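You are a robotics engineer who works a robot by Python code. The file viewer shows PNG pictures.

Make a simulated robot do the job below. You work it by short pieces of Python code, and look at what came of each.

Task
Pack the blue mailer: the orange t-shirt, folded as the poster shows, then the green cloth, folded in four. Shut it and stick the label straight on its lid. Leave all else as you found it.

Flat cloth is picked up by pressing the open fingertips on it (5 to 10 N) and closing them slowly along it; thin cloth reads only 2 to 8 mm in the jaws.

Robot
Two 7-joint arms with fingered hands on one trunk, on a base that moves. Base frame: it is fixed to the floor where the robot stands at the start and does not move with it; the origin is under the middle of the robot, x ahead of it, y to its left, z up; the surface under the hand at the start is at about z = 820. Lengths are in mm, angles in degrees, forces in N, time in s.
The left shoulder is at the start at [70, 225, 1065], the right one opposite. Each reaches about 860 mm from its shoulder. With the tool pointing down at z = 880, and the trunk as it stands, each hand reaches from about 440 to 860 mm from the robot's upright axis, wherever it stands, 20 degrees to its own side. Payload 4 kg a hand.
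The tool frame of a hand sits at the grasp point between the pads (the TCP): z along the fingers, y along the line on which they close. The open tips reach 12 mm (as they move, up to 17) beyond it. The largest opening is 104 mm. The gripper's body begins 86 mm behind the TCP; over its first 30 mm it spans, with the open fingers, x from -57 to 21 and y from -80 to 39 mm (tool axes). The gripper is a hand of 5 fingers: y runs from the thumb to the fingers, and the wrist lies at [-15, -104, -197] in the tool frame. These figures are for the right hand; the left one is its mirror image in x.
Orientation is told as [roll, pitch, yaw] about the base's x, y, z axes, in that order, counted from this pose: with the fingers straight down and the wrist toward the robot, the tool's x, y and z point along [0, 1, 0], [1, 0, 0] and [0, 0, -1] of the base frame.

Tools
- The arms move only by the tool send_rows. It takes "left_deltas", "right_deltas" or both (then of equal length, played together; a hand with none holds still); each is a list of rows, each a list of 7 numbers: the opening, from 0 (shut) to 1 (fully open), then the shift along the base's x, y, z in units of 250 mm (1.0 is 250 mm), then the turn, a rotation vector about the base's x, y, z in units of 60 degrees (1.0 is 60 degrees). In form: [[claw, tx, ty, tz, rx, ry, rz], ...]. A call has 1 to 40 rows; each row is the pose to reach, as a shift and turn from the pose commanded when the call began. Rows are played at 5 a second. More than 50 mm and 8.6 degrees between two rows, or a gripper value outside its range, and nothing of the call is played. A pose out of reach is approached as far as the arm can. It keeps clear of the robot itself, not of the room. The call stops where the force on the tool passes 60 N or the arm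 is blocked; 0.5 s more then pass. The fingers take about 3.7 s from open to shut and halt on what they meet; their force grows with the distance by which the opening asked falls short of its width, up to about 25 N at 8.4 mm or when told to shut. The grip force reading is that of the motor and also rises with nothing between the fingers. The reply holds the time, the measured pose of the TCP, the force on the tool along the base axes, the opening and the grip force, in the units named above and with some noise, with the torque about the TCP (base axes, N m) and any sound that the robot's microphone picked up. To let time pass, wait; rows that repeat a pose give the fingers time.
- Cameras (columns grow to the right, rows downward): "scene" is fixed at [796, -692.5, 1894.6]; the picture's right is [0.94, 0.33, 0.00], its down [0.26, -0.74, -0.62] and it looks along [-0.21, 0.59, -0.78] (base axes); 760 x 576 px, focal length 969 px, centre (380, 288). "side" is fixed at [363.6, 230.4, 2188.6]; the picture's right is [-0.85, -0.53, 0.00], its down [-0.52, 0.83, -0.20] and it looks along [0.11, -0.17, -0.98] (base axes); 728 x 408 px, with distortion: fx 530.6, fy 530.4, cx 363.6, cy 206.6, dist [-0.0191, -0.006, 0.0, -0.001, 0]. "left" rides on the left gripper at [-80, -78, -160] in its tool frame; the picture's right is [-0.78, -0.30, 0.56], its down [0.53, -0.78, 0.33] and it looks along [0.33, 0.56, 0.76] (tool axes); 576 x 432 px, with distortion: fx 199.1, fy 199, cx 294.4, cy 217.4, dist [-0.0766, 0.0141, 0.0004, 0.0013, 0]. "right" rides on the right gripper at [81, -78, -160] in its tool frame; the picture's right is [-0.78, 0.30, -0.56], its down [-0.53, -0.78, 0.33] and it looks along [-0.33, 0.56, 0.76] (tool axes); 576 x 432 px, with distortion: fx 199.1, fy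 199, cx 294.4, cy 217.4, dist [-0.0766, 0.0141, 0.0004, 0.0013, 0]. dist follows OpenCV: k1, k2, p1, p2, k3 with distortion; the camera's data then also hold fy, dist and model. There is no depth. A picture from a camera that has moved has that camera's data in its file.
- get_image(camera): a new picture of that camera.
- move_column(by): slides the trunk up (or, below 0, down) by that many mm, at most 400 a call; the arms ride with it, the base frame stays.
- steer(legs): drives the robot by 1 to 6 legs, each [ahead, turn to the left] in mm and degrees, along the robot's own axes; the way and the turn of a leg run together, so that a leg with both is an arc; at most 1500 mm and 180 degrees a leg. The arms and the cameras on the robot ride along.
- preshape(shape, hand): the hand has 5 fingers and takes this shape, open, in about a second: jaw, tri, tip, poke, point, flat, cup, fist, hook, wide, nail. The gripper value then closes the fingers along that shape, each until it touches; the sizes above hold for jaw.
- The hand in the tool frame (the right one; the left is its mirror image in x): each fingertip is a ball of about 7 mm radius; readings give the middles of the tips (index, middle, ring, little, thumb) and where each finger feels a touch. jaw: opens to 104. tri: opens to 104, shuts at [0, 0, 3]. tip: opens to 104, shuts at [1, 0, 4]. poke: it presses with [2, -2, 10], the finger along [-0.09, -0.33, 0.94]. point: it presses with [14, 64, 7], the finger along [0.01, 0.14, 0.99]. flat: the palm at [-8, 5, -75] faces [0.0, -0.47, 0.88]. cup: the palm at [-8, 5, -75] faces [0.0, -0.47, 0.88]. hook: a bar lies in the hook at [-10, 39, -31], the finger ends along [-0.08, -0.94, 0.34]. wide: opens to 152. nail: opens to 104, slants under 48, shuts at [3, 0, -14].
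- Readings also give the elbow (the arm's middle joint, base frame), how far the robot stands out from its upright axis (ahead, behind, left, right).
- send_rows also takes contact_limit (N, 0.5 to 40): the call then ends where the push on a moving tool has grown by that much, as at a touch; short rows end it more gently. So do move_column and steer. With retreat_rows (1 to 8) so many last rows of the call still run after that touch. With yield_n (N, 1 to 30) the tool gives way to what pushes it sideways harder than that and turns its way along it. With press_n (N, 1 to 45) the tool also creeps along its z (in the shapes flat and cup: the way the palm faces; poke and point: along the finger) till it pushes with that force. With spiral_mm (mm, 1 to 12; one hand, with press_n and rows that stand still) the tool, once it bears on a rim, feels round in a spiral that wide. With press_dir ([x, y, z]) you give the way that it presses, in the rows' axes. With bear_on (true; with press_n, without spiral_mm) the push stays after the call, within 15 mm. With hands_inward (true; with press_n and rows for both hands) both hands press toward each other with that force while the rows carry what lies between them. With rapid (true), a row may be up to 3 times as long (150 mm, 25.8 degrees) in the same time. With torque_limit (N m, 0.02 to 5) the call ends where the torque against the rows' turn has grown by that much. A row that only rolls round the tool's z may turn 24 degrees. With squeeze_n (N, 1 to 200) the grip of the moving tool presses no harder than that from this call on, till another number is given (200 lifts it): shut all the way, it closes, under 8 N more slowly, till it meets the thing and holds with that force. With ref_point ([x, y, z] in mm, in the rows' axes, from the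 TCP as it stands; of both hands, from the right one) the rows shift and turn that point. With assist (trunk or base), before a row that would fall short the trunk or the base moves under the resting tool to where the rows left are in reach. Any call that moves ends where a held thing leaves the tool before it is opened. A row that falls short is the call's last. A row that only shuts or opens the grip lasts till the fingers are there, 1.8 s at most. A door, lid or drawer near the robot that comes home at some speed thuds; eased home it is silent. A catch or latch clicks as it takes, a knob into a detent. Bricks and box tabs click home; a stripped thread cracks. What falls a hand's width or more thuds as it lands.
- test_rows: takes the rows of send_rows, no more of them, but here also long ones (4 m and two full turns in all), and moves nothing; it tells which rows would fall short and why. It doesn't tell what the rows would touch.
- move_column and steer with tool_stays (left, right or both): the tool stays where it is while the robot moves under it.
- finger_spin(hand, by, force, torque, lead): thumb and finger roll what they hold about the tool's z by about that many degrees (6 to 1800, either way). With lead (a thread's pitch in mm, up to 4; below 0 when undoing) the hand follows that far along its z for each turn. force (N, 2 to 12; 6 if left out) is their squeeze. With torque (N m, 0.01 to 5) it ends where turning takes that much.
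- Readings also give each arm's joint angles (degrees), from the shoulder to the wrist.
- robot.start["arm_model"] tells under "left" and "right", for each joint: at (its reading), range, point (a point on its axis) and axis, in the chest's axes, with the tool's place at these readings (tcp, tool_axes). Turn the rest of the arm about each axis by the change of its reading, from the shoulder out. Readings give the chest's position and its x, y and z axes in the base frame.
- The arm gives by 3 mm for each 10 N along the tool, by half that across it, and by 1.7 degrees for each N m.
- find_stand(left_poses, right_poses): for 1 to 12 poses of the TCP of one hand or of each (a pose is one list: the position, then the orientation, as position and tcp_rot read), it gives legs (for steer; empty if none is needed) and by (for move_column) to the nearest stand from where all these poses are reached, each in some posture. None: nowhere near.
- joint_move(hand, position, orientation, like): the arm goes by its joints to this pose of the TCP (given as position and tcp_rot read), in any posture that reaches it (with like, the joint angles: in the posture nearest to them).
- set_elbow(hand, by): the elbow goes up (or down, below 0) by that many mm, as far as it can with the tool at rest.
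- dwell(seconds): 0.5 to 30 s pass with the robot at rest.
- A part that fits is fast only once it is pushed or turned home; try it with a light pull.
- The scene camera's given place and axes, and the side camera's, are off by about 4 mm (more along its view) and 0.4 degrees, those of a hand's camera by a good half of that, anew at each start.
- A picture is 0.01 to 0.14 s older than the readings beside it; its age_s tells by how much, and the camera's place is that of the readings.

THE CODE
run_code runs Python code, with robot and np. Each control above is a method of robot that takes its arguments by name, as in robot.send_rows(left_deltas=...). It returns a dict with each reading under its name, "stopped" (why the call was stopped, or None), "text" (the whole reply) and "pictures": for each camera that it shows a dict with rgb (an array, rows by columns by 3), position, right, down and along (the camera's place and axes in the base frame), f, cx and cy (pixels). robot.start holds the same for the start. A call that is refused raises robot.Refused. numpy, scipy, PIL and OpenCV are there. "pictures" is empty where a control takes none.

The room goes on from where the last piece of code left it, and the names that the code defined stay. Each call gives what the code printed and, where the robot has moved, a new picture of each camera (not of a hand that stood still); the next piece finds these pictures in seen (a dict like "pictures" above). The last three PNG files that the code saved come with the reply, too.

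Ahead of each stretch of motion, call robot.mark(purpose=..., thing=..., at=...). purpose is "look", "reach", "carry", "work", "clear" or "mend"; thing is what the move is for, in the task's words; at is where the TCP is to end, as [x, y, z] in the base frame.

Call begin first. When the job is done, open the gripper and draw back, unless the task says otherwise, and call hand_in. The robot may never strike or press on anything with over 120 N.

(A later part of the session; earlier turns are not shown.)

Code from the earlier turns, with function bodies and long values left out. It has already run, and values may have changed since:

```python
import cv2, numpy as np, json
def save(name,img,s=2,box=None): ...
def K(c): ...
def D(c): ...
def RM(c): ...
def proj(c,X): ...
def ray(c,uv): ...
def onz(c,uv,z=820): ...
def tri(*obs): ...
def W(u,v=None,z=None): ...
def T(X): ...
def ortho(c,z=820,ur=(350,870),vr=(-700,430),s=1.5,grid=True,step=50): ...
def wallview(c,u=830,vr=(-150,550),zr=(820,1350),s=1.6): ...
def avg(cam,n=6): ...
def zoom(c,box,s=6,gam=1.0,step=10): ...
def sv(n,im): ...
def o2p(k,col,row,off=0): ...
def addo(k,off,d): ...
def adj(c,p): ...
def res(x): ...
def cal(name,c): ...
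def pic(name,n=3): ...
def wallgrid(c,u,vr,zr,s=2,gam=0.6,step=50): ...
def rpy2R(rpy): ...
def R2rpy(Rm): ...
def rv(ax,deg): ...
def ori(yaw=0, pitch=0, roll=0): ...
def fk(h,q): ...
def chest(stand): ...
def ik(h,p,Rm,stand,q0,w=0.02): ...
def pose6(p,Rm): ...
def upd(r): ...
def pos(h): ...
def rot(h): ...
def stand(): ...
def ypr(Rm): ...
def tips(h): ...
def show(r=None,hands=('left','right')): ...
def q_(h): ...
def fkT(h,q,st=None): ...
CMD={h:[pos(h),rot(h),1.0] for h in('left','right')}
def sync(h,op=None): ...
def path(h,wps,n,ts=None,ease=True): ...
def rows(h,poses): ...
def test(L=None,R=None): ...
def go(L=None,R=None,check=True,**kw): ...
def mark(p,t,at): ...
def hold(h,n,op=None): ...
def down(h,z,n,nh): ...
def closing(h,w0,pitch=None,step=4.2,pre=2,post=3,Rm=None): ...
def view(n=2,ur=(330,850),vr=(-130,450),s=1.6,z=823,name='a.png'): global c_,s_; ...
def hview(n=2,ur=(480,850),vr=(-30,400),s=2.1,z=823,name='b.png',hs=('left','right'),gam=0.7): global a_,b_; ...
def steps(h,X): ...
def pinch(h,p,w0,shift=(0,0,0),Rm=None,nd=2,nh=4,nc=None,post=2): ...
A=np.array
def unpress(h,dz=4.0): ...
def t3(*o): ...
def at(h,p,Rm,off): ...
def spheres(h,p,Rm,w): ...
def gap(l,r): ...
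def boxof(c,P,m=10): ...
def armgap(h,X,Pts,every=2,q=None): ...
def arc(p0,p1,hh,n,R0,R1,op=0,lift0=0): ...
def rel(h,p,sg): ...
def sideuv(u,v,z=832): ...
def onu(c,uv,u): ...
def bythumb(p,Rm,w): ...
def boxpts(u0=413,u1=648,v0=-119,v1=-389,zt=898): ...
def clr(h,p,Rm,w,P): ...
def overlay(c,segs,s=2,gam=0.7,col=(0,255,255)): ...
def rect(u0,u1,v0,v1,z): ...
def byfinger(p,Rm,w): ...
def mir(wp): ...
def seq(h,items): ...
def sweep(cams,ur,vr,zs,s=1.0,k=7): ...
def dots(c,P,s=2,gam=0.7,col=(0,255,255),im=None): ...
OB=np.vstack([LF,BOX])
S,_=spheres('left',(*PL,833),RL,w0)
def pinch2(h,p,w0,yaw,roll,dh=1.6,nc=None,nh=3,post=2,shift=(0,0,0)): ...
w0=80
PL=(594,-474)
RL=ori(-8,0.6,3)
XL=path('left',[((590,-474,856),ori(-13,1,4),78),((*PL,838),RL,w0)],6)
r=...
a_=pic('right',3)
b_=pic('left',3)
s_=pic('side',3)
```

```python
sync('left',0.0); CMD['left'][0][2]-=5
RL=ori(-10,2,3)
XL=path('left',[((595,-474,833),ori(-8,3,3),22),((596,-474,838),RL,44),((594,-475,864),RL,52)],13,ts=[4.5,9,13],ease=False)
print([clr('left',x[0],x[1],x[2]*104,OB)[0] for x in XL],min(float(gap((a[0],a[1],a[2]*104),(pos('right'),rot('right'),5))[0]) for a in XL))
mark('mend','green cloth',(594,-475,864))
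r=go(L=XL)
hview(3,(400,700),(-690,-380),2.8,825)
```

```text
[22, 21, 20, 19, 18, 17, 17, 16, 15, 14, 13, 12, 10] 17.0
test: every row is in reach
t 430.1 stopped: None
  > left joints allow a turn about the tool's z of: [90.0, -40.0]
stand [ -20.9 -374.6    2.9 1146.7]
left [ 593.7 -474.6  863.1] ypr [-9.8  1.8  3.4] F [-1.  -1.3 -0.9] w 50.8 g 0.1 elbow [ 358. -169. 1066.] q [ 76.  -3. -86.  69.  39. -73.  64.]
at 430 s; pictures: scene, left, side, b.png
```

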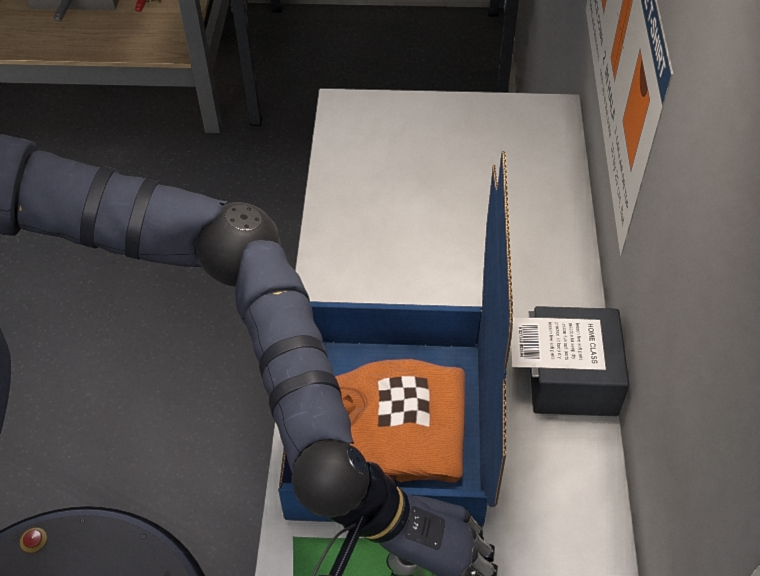

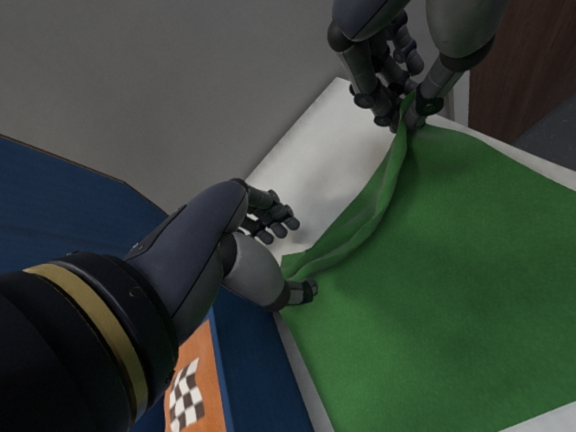

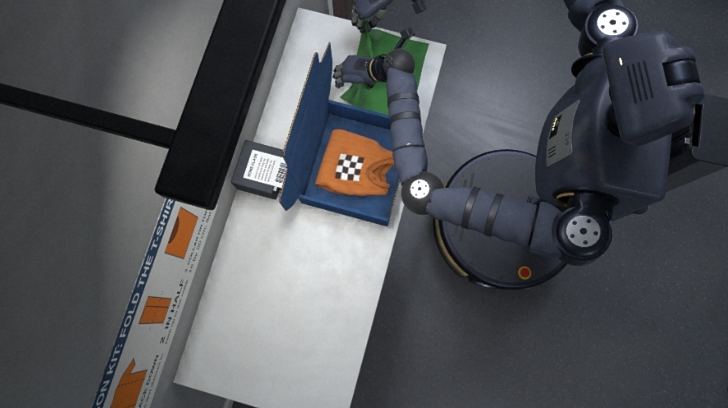

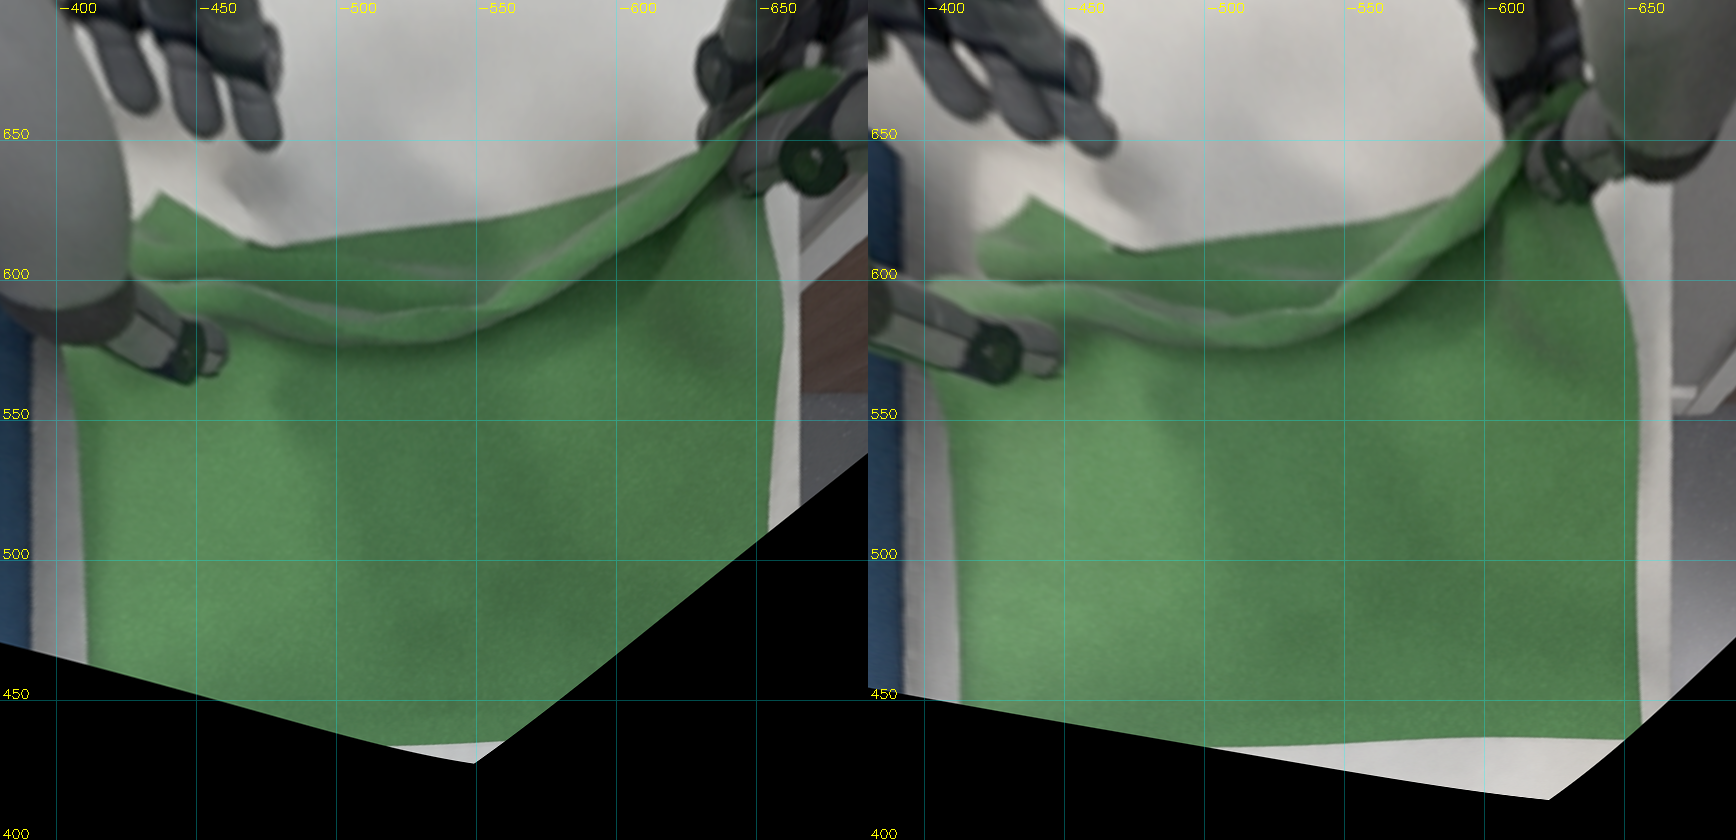

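```python
s_=pic('side',4);c_=pic('scene',3)
print(T(b_['position']),T(a_['position']))
sv('a.png',np.hstack([zoom(b_,(255,190,385,320),6.5,0.55),zoom(a_,(165,115,295,245),6.5,0.55)]))
sv('c.png',ortho(s_,840,(520,680),(-560,-380),5))
for v in(-455,-460,-465):
    print(v,clr('left',(614,v,838),ori(-10,2,5),30,OB),clr('left',(618,v,853),ori(-10,2,5),30,OB),clr('left',(614,v,838),ori(-10,2,9),30,OB))
```

```text
[ 496.9 -549.7 1013.4] [ 486.6 -620.4 1029.5]
-455 (-8, 19) (-10, 19) (-5, 19)
-460 (-5, 19) (-10, 19) (-1, 19)
-465 (-2, 19) (-10, 19) (3, 19)
at 430 s; pictures: a.png, c.png
```

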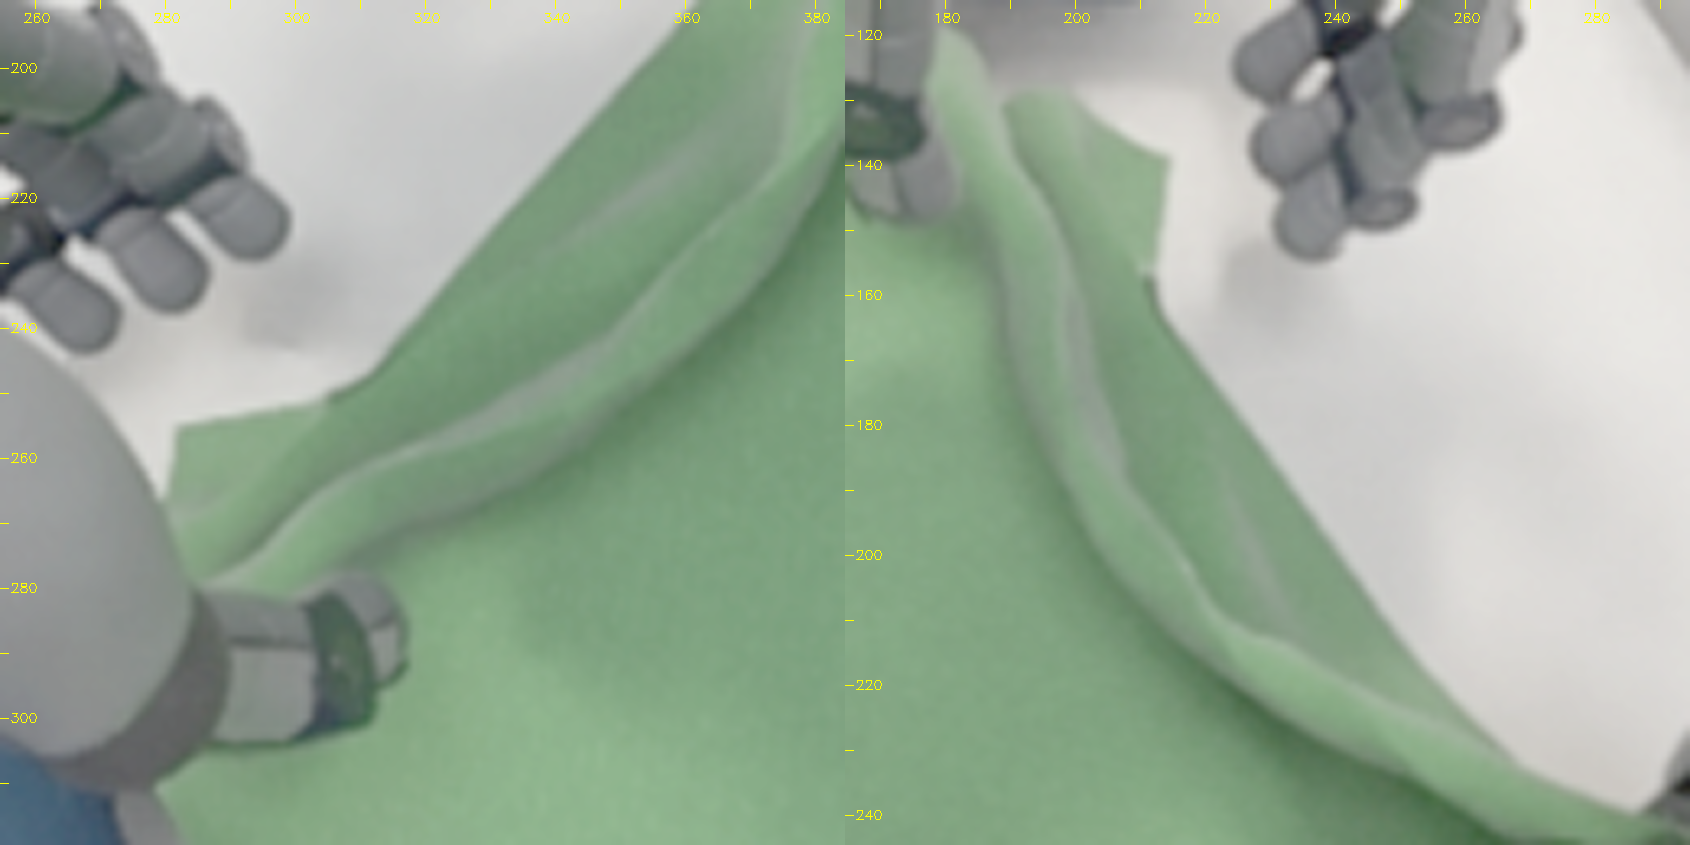

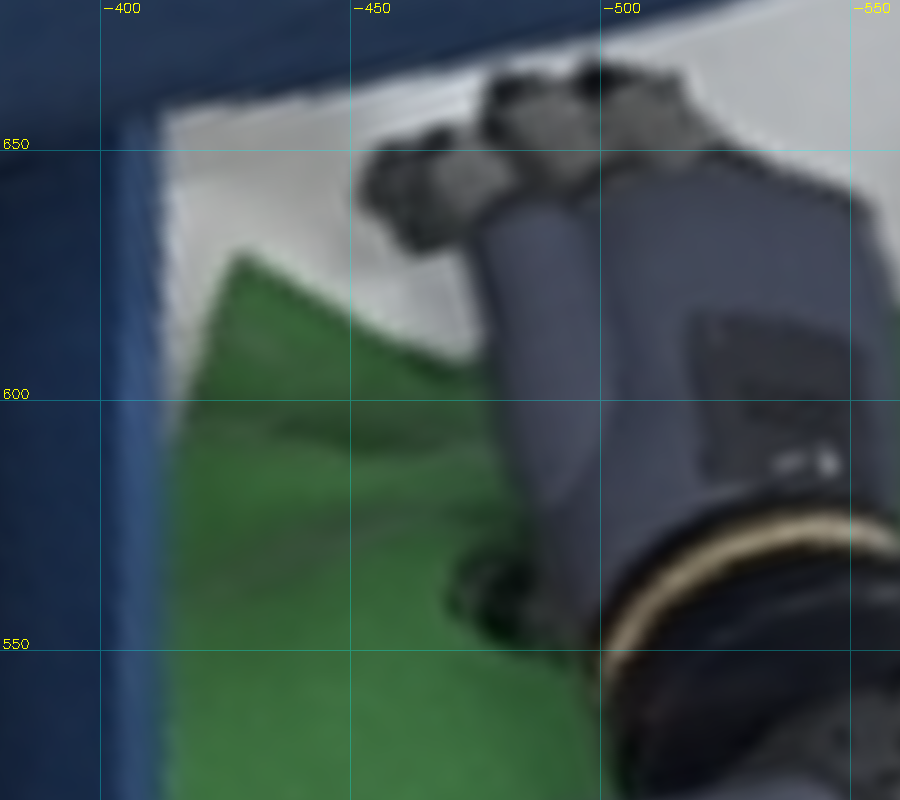

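```python
t3((b_,(311.5,247.5)),(a_,(212.5,162)))
t3((b_,(305,251)),(a_,(211,156)))
t3((b_,(281.5,255)),(a_,(214.3,139)))
# along the edge: intersect left-camera edge points with the side/right view
for uv in((311.5,247.5),(320,238),(340,215)):
    print(uv,[ (z,onz(b_,uv,z)[:2].round().tolist()) for z in(830,840,850)])
for uv in((305,264),(320,258),(290,277)):
    print('crest',uv,[ (z,onz(b_,uv,z)[:2].round().tolist()) for z in(838,846,854)])
for v,rl in((-472,5),(-476,5),(-476,8),(-480,5)):
    print(v,rl,clr('left',(606,v,838),ori(-10,6,rl),24,OB),clr('left',(612,v,853),ori(-10,10,rl),24,OB),gap(((606,v,838),ori(-10,6,rl),24),(pos('right'),rot('right'),5)))
```

```text
[ 605.7 -480.6  832.7] [0.6, 0.6]
[ 607.6 -472.   833.4] [0.5, 0.5]
[ 631.9 -436.7  823.7] [0.9, 0.9]
(311.5, 247.5) [(830, [[720.0, -286.0, 830.0]]), (840, [[715.0, -291.0, 840.0]]), (850, [[710.0, -297.0, 850.0]])]
(320, 238) [(830, [[726.0, -299.0, 830.0]]), (840, [[721.0, -304.0, 840.0]]), (850, [[716.0, -308.0, 850.0]])]
(340, 215) [(830, [[740.0, -329.0, 830.0]]), (840, [[734.0, -332.0, 840.0]]), (850, [[728.0, -335.0, 850.0]])]
crest (305, 264) [(838, [[702.0, -278.0, 838.0]]), (846, [[699.0, -282.0, 846.0]]), (854, [[696.0, -287.0, 854.0]])]
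crest (320, 258) [(838, [[701.0, -297.0, 838.0]]), (846, [[698.0, -301.0, 846.0]]), (854, [[695.0, -305.0, 854.0]])]
crest (290, 277) [(838, [[695.0, -255.0, 838.0]]), (846, [[692.0, -261.0, 846.0]]), (854, [[689.0, -267.0, 854.0]])]
-472 5 (11, 19) (8, 19) (np.float64(30.6), 28, 28)
-476 5 (13, 19) (9, 19) (np.float64(27.4), 28, 28)
-476 8 (16, 19) (11, 19) (np.float64(24.5), 28, 28)
-480 5 (16, 19) (11, 19) (np.float64(24.2), 28, 28)
at 430 s; pictures: none, as the robot has not moved
```

```python
sync('right',0.0)
XR=path('right',[((612,-618,900),ori(30,8,3),0),((618,-608,930),ori(25,12,3),0)],8)
print([float(gap((pos('left'),rot('left'),51),(b[0],b[1],5))[0]) for b in XR])
mark('mend','green cloth',(618,-608,930))
r=go(R=XR)
a_=pic('right',3);b_=pic('left',3)
sv('a.png',np.hstack([zoom(b_,(230,20,470,340),3,0.55),zoom(a_,(100,70,340,390),3,0.55)]))
```

```text
[15.1, 13.2, 11.6, 10.9, 11.5, 12.6, 14.1, 15.4]
test: every row is in reach
t 432.0 stopped: None
  > right joints allow a turn about the tool's z of: [170.0, -160.0]
stand [ -20.8 -374.6    2.9 1147.5]
right [ 618.5 -608.2  930.1] ypr [24.6 11.8  3.2] F [-1.1 -0.2 -1.3] w 2.3 g 25.4 elbow [ 246. -869. 1126.] q [ 83.  62. -88.  98.  73. -38.  22.]
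at 432 s; pictures: scene, right, side, a.png
```

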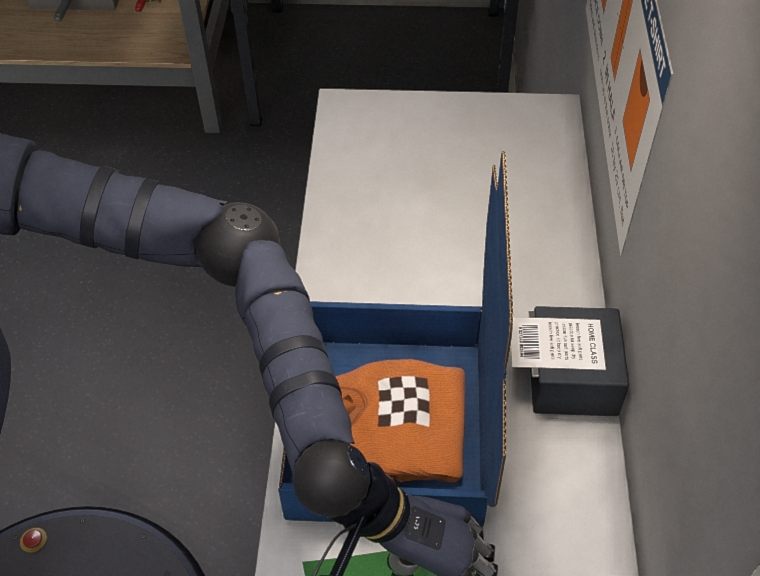

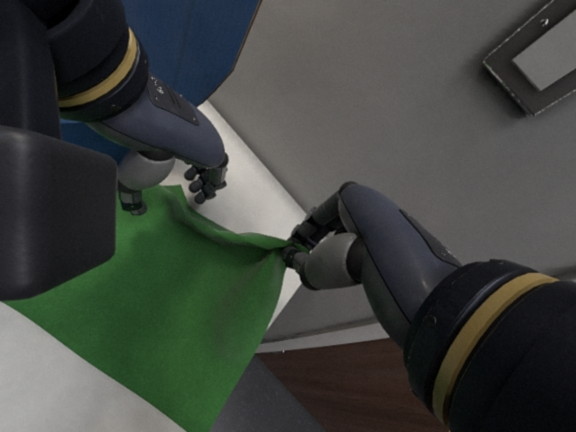

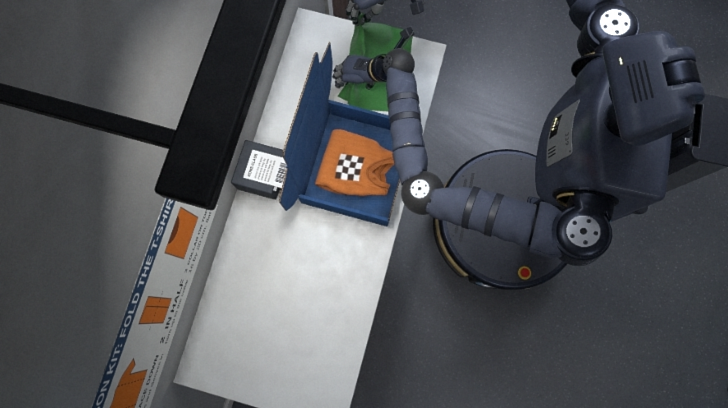

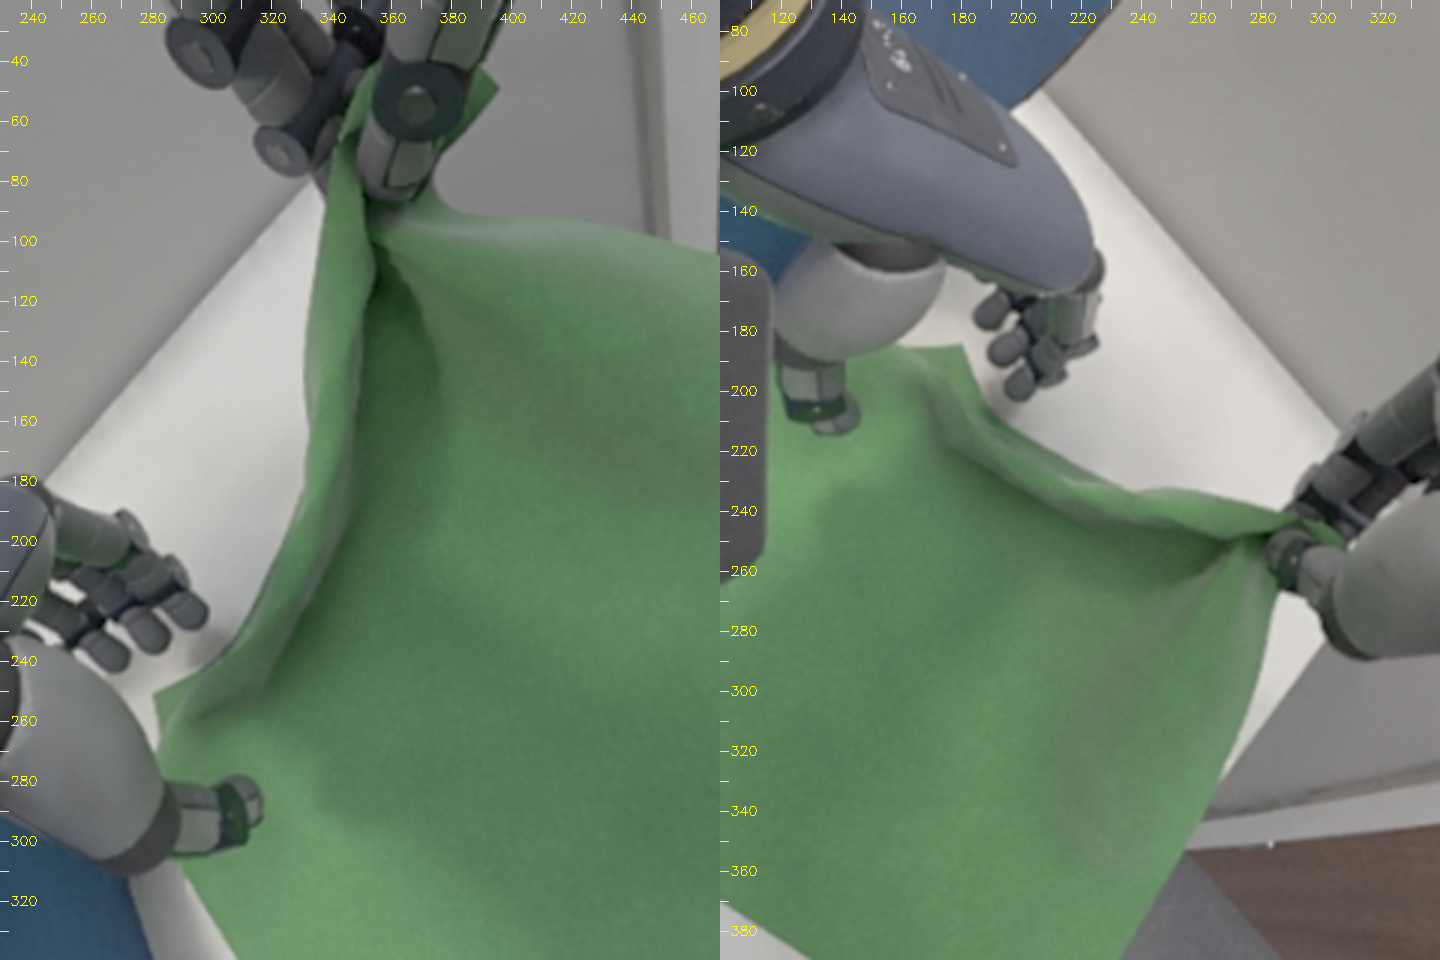

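```python
s_=pic('side',4);c_=pic('scene',3)
sv('b.png',np.hstack([ortho(c,823,(400,700),(-720,-380),1.85) for c in (s_,b_,a_)]))
t3((b_,(281,251)),(a_,(180,185)))
sv('a.png',np.hstack([zoom(b_,(260,170,360,300),7,0.55),zoom(a_,(140,160,260,290),7,0.55)]))
sv('c.png',np.hstack([zoom(s_,(325,10,425,120),8,0.7)]))
```

```text
[ 634.2 -441.4  829.5] [0.2, 0.2]
at 432 s; pictures: b.png, a.png, c.png
```

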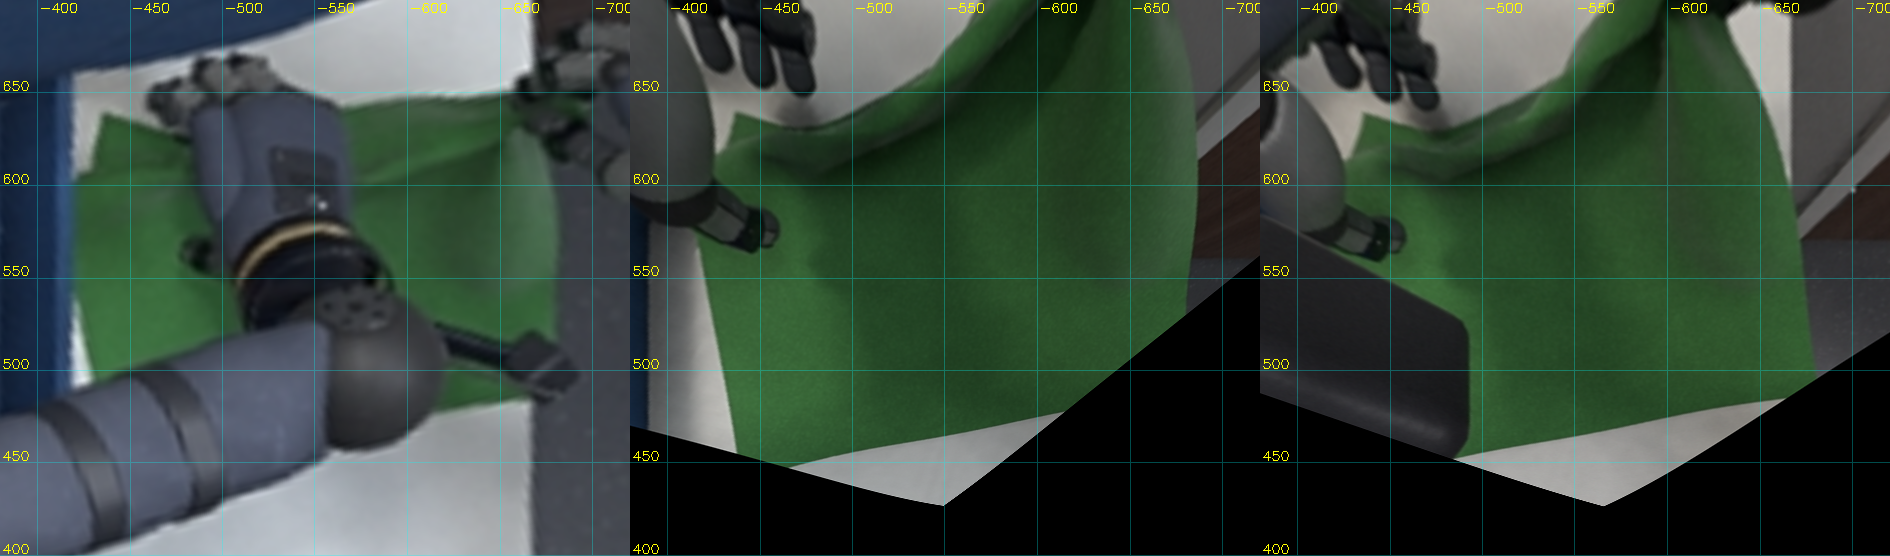

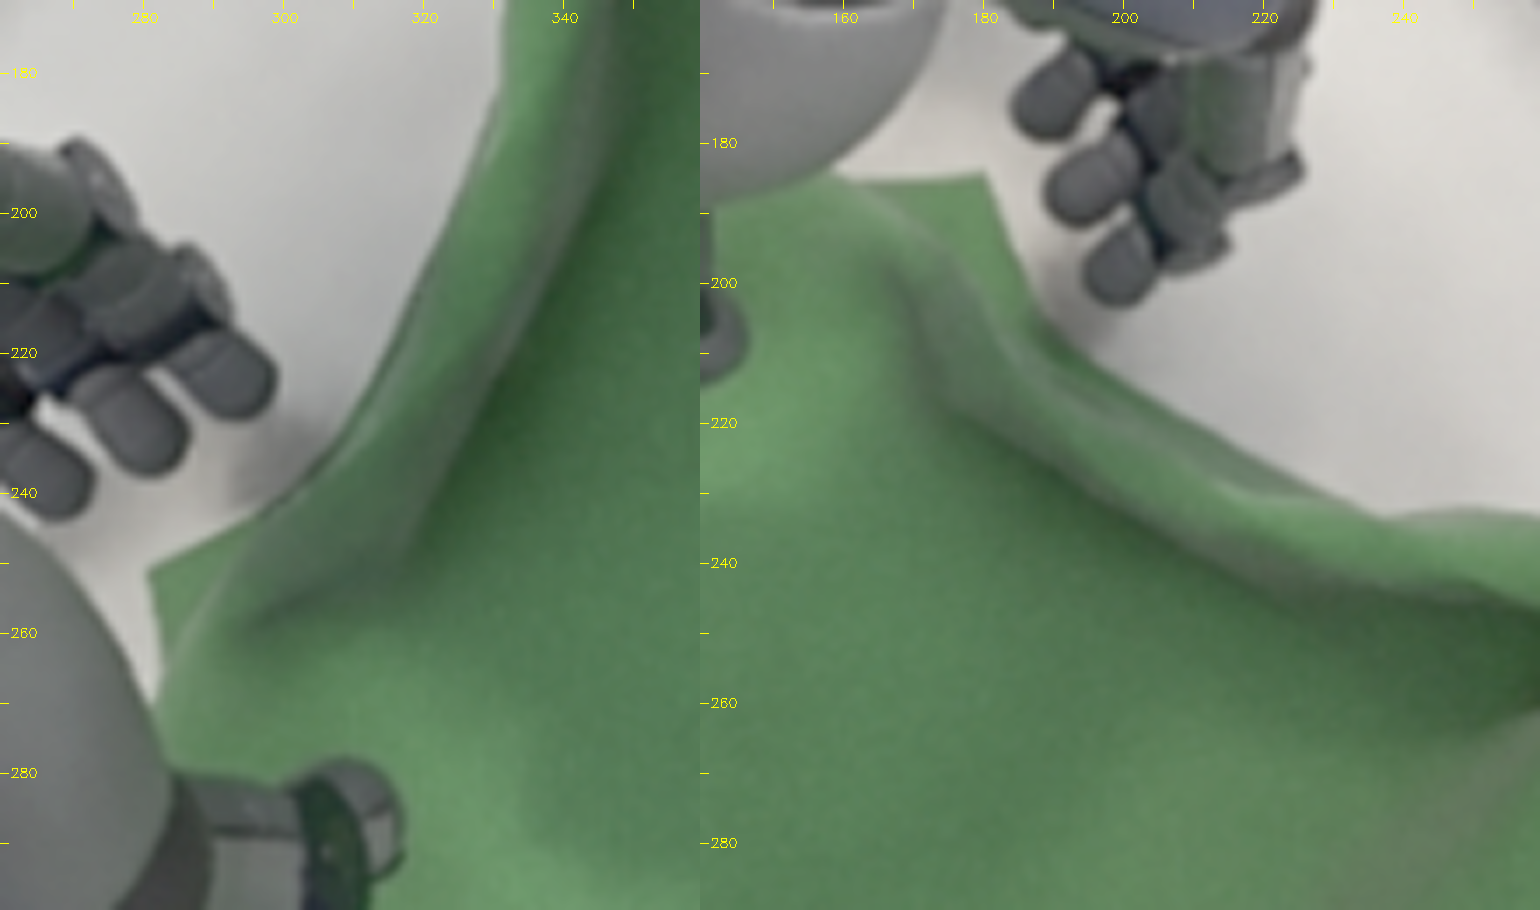

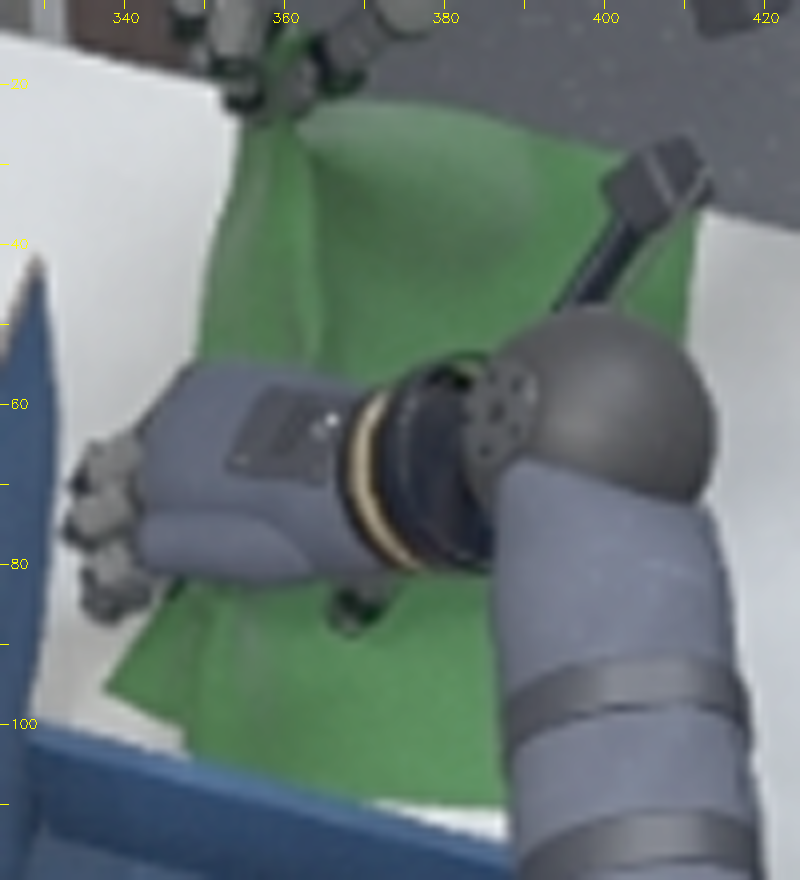

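```python
sync('left',51/104)
XR=path('right',[((612,-614,895),ori(27,8,3),0),((607,-621,852),ori(27,3,3),0),((594,-622,834),ori(27,1,3),0)],12)
XL=path('left',[((590,-470,878),ori(-24,3,2),42),((584,-468,876),ori(-30,2,1),36)],6); XL+=[XL[-1]]*6
print([float(gap((a[0],a[1],40),(b[0],b[1],5))[0]) for a,b in zip(XL,XR)],[clr('left',x[0],x[1],x[2]*104,OB)[0] for x in XL])
mark('mend','green cloth',(594,-622,834))
r=go(L=XL,R=XR)
hview(3,(400,700),(-690,-380),2.8,825)
```

```text
[12.3, 12.4, 18.1, 27.9, 36.8, 43.3, 44.4, 45.7, 46.7, 47.2, 47.3, 47.3] [8, 6, 5, 6, 7, 8, 8, 8, 8, 8, 8, 8]
test: every row is in reach
t 435.7 stopped: None
  > left joints allow a turn about the tool's z of: [80.0, -70.0]
  > right joints allow a turn about the tool's z of: [190.0, -110.0]
stand [ -20.9 -374.4    2.9 1147.1]
left [ 583.8 -467.9  876.2] ypr [-30.1   1.8   0.8] F [-0.4 -1.  -0.6] w 35.0 g 0.1 elbow [ 357. -123. 1066.] q [ 75.   5. -83.  76.  48. -62.  43.]
right [ 594.3 -622.2  834. ] ypr [26.9  1.1  2.8] F [ 0.7 -0.1  2.3] w 2.3 g 25.0 elbow [ 258. -857. 1106.] q [ 78.  59. -94.  92.  77. -38.  15.]
at 436 s; pictures: scene, right, left, side, b.png
```

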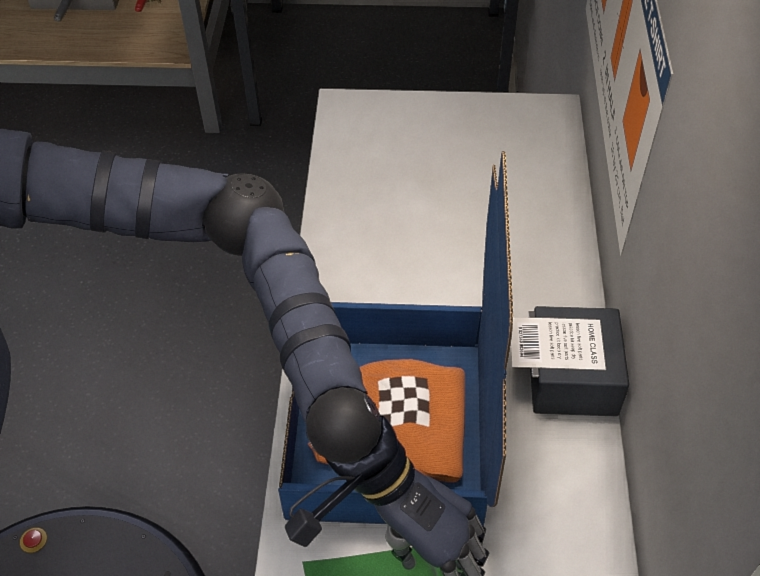

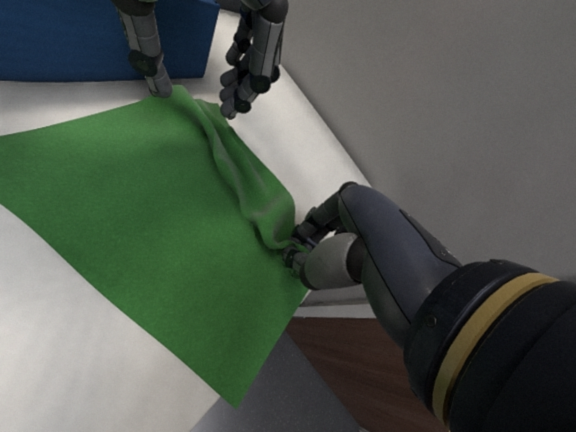

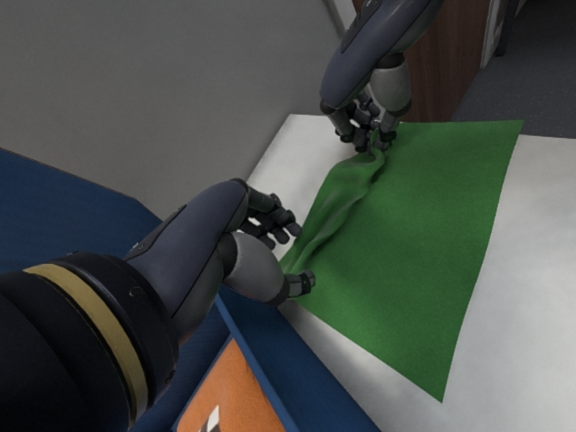

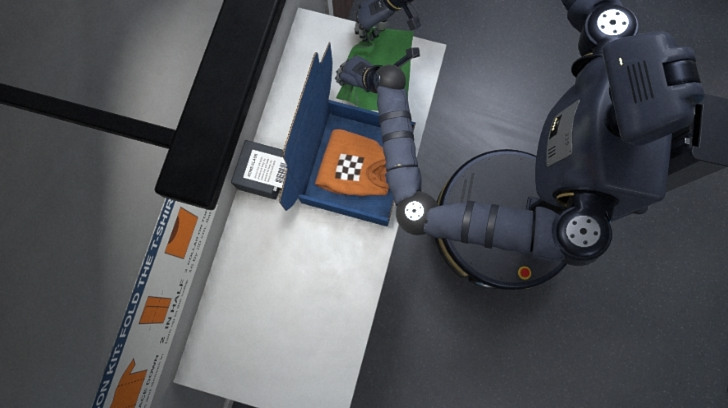

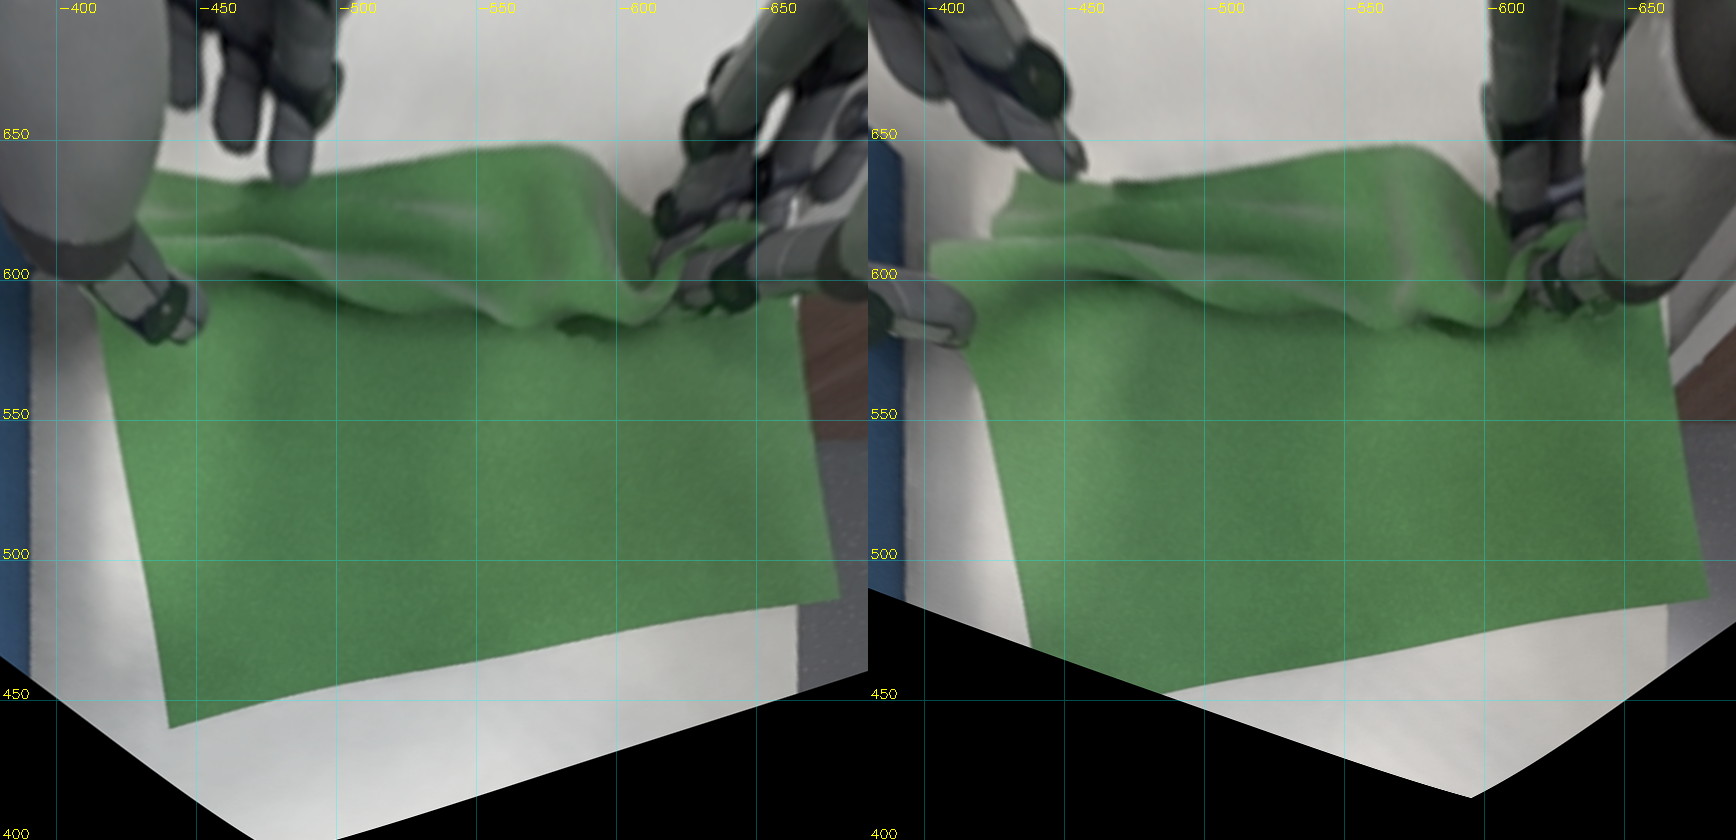

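```python
sync('left',36/104); sync('right',0.0)
w0=44
XL=path('left',[((552,-500,872),ori(-44,2,0),42),((524,-533,848),ori(-54,1,0),w0),((522,-535,830),ori(-55,0.8,0),w0)],9)
XL+=[XL[-1]]
XR=path('right',[((596,-623,843),ori(30,2,3),0)],4); XR+=[XR[-1]]*6
n=14
for i in range(1,n+1):
    s=i/n; s=0.45*s+0.55*s*s*(3-2*s)
    XL.append((A((522,-535,830))+s*A((-100,14,0)),ori(-55-11*s,0.8,0),w0/104))
    k=np.clip((s*128-80)/48,0,1)
    XR.append((A((596,-623,843))+k*A((-38,-6,-3)),ori(30,2,3),0))
print([float(gap((a[0],a[1],44),(b[0],b[1],5))[0]) for a,b in zip(XL,XR)],min(clr('left',x[0],x[1],x[2]*104,OB)[0] for x in XL),steps('left',XL))
print(test(XL,XR))
```

```text
[50.2, 53.5, 56.9, 59.8, 56.3, 51.9, 44.1, 44.5, 44.8, 44.8, 46.7, 49.6, 48.7, 47.8, 47.4, 47.6, 48.5, 50.1, 51.7, 53.1, 54.3, 55.4, 56.4, 57.0] 12 (np.float64(21.4), np.float64(3.9))
test: every row is in reach
True
at 436 s; pictures: scene, side
```

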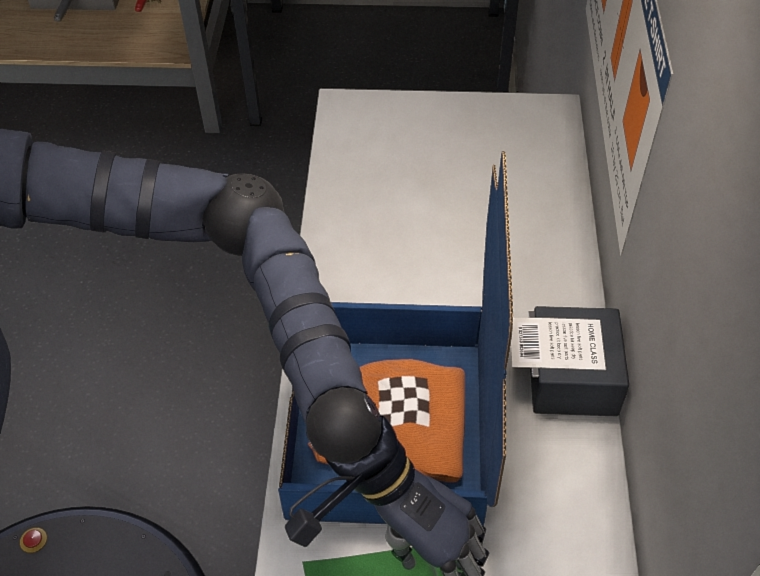

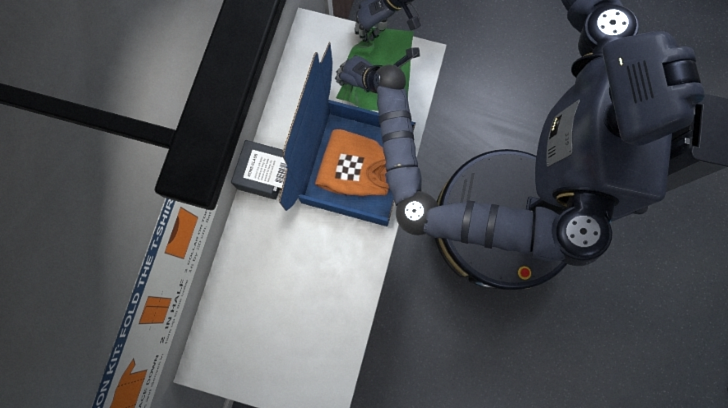

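```python
for dz in(6,20,34):
    XL.append((A((422+dz*0.3,-521+dz*0.3,830+dz)),ori(-66+dz*0.15,0.8,0),w0/104)); XR.append(XR[-1])
mark('mend','green cloth',(422,-521,830))
r=go(L=XL,R=XR)
hview(3,(330,650),(-690,-380),2.8,825)
```

```text
test: every row is in reach
t 441.5 stopped: None
  > left joints allow a turn about the tool's z of: [110.0, -100.0]
  > right joints allow a turn about the tool's z of: [160.0, -160.0]
stand [ -20.8 -374.6    2.9 1146.8]
left [ 432.3 -510.8  864.4] ypr [-60.9   1.1  -0.1] F [-0.2 -0.8 -0.4] w 43.4 g 0.1 elbow [ 350. -101. 1048.] q [ 72.   8. -86.  98.  56. -59.  29.]
right [ 557.5 -629.3  838.8] ypr [30.1  1.7  3.1] F [-1.   1.3 -0.4] w 2.3 g 25.3 elbow [ 228. -878. 1109.] q [ 76.  65. -93. 100.  77. -38.  12.]
at 441 s; pictures: scene, right, left, side, b.png
```

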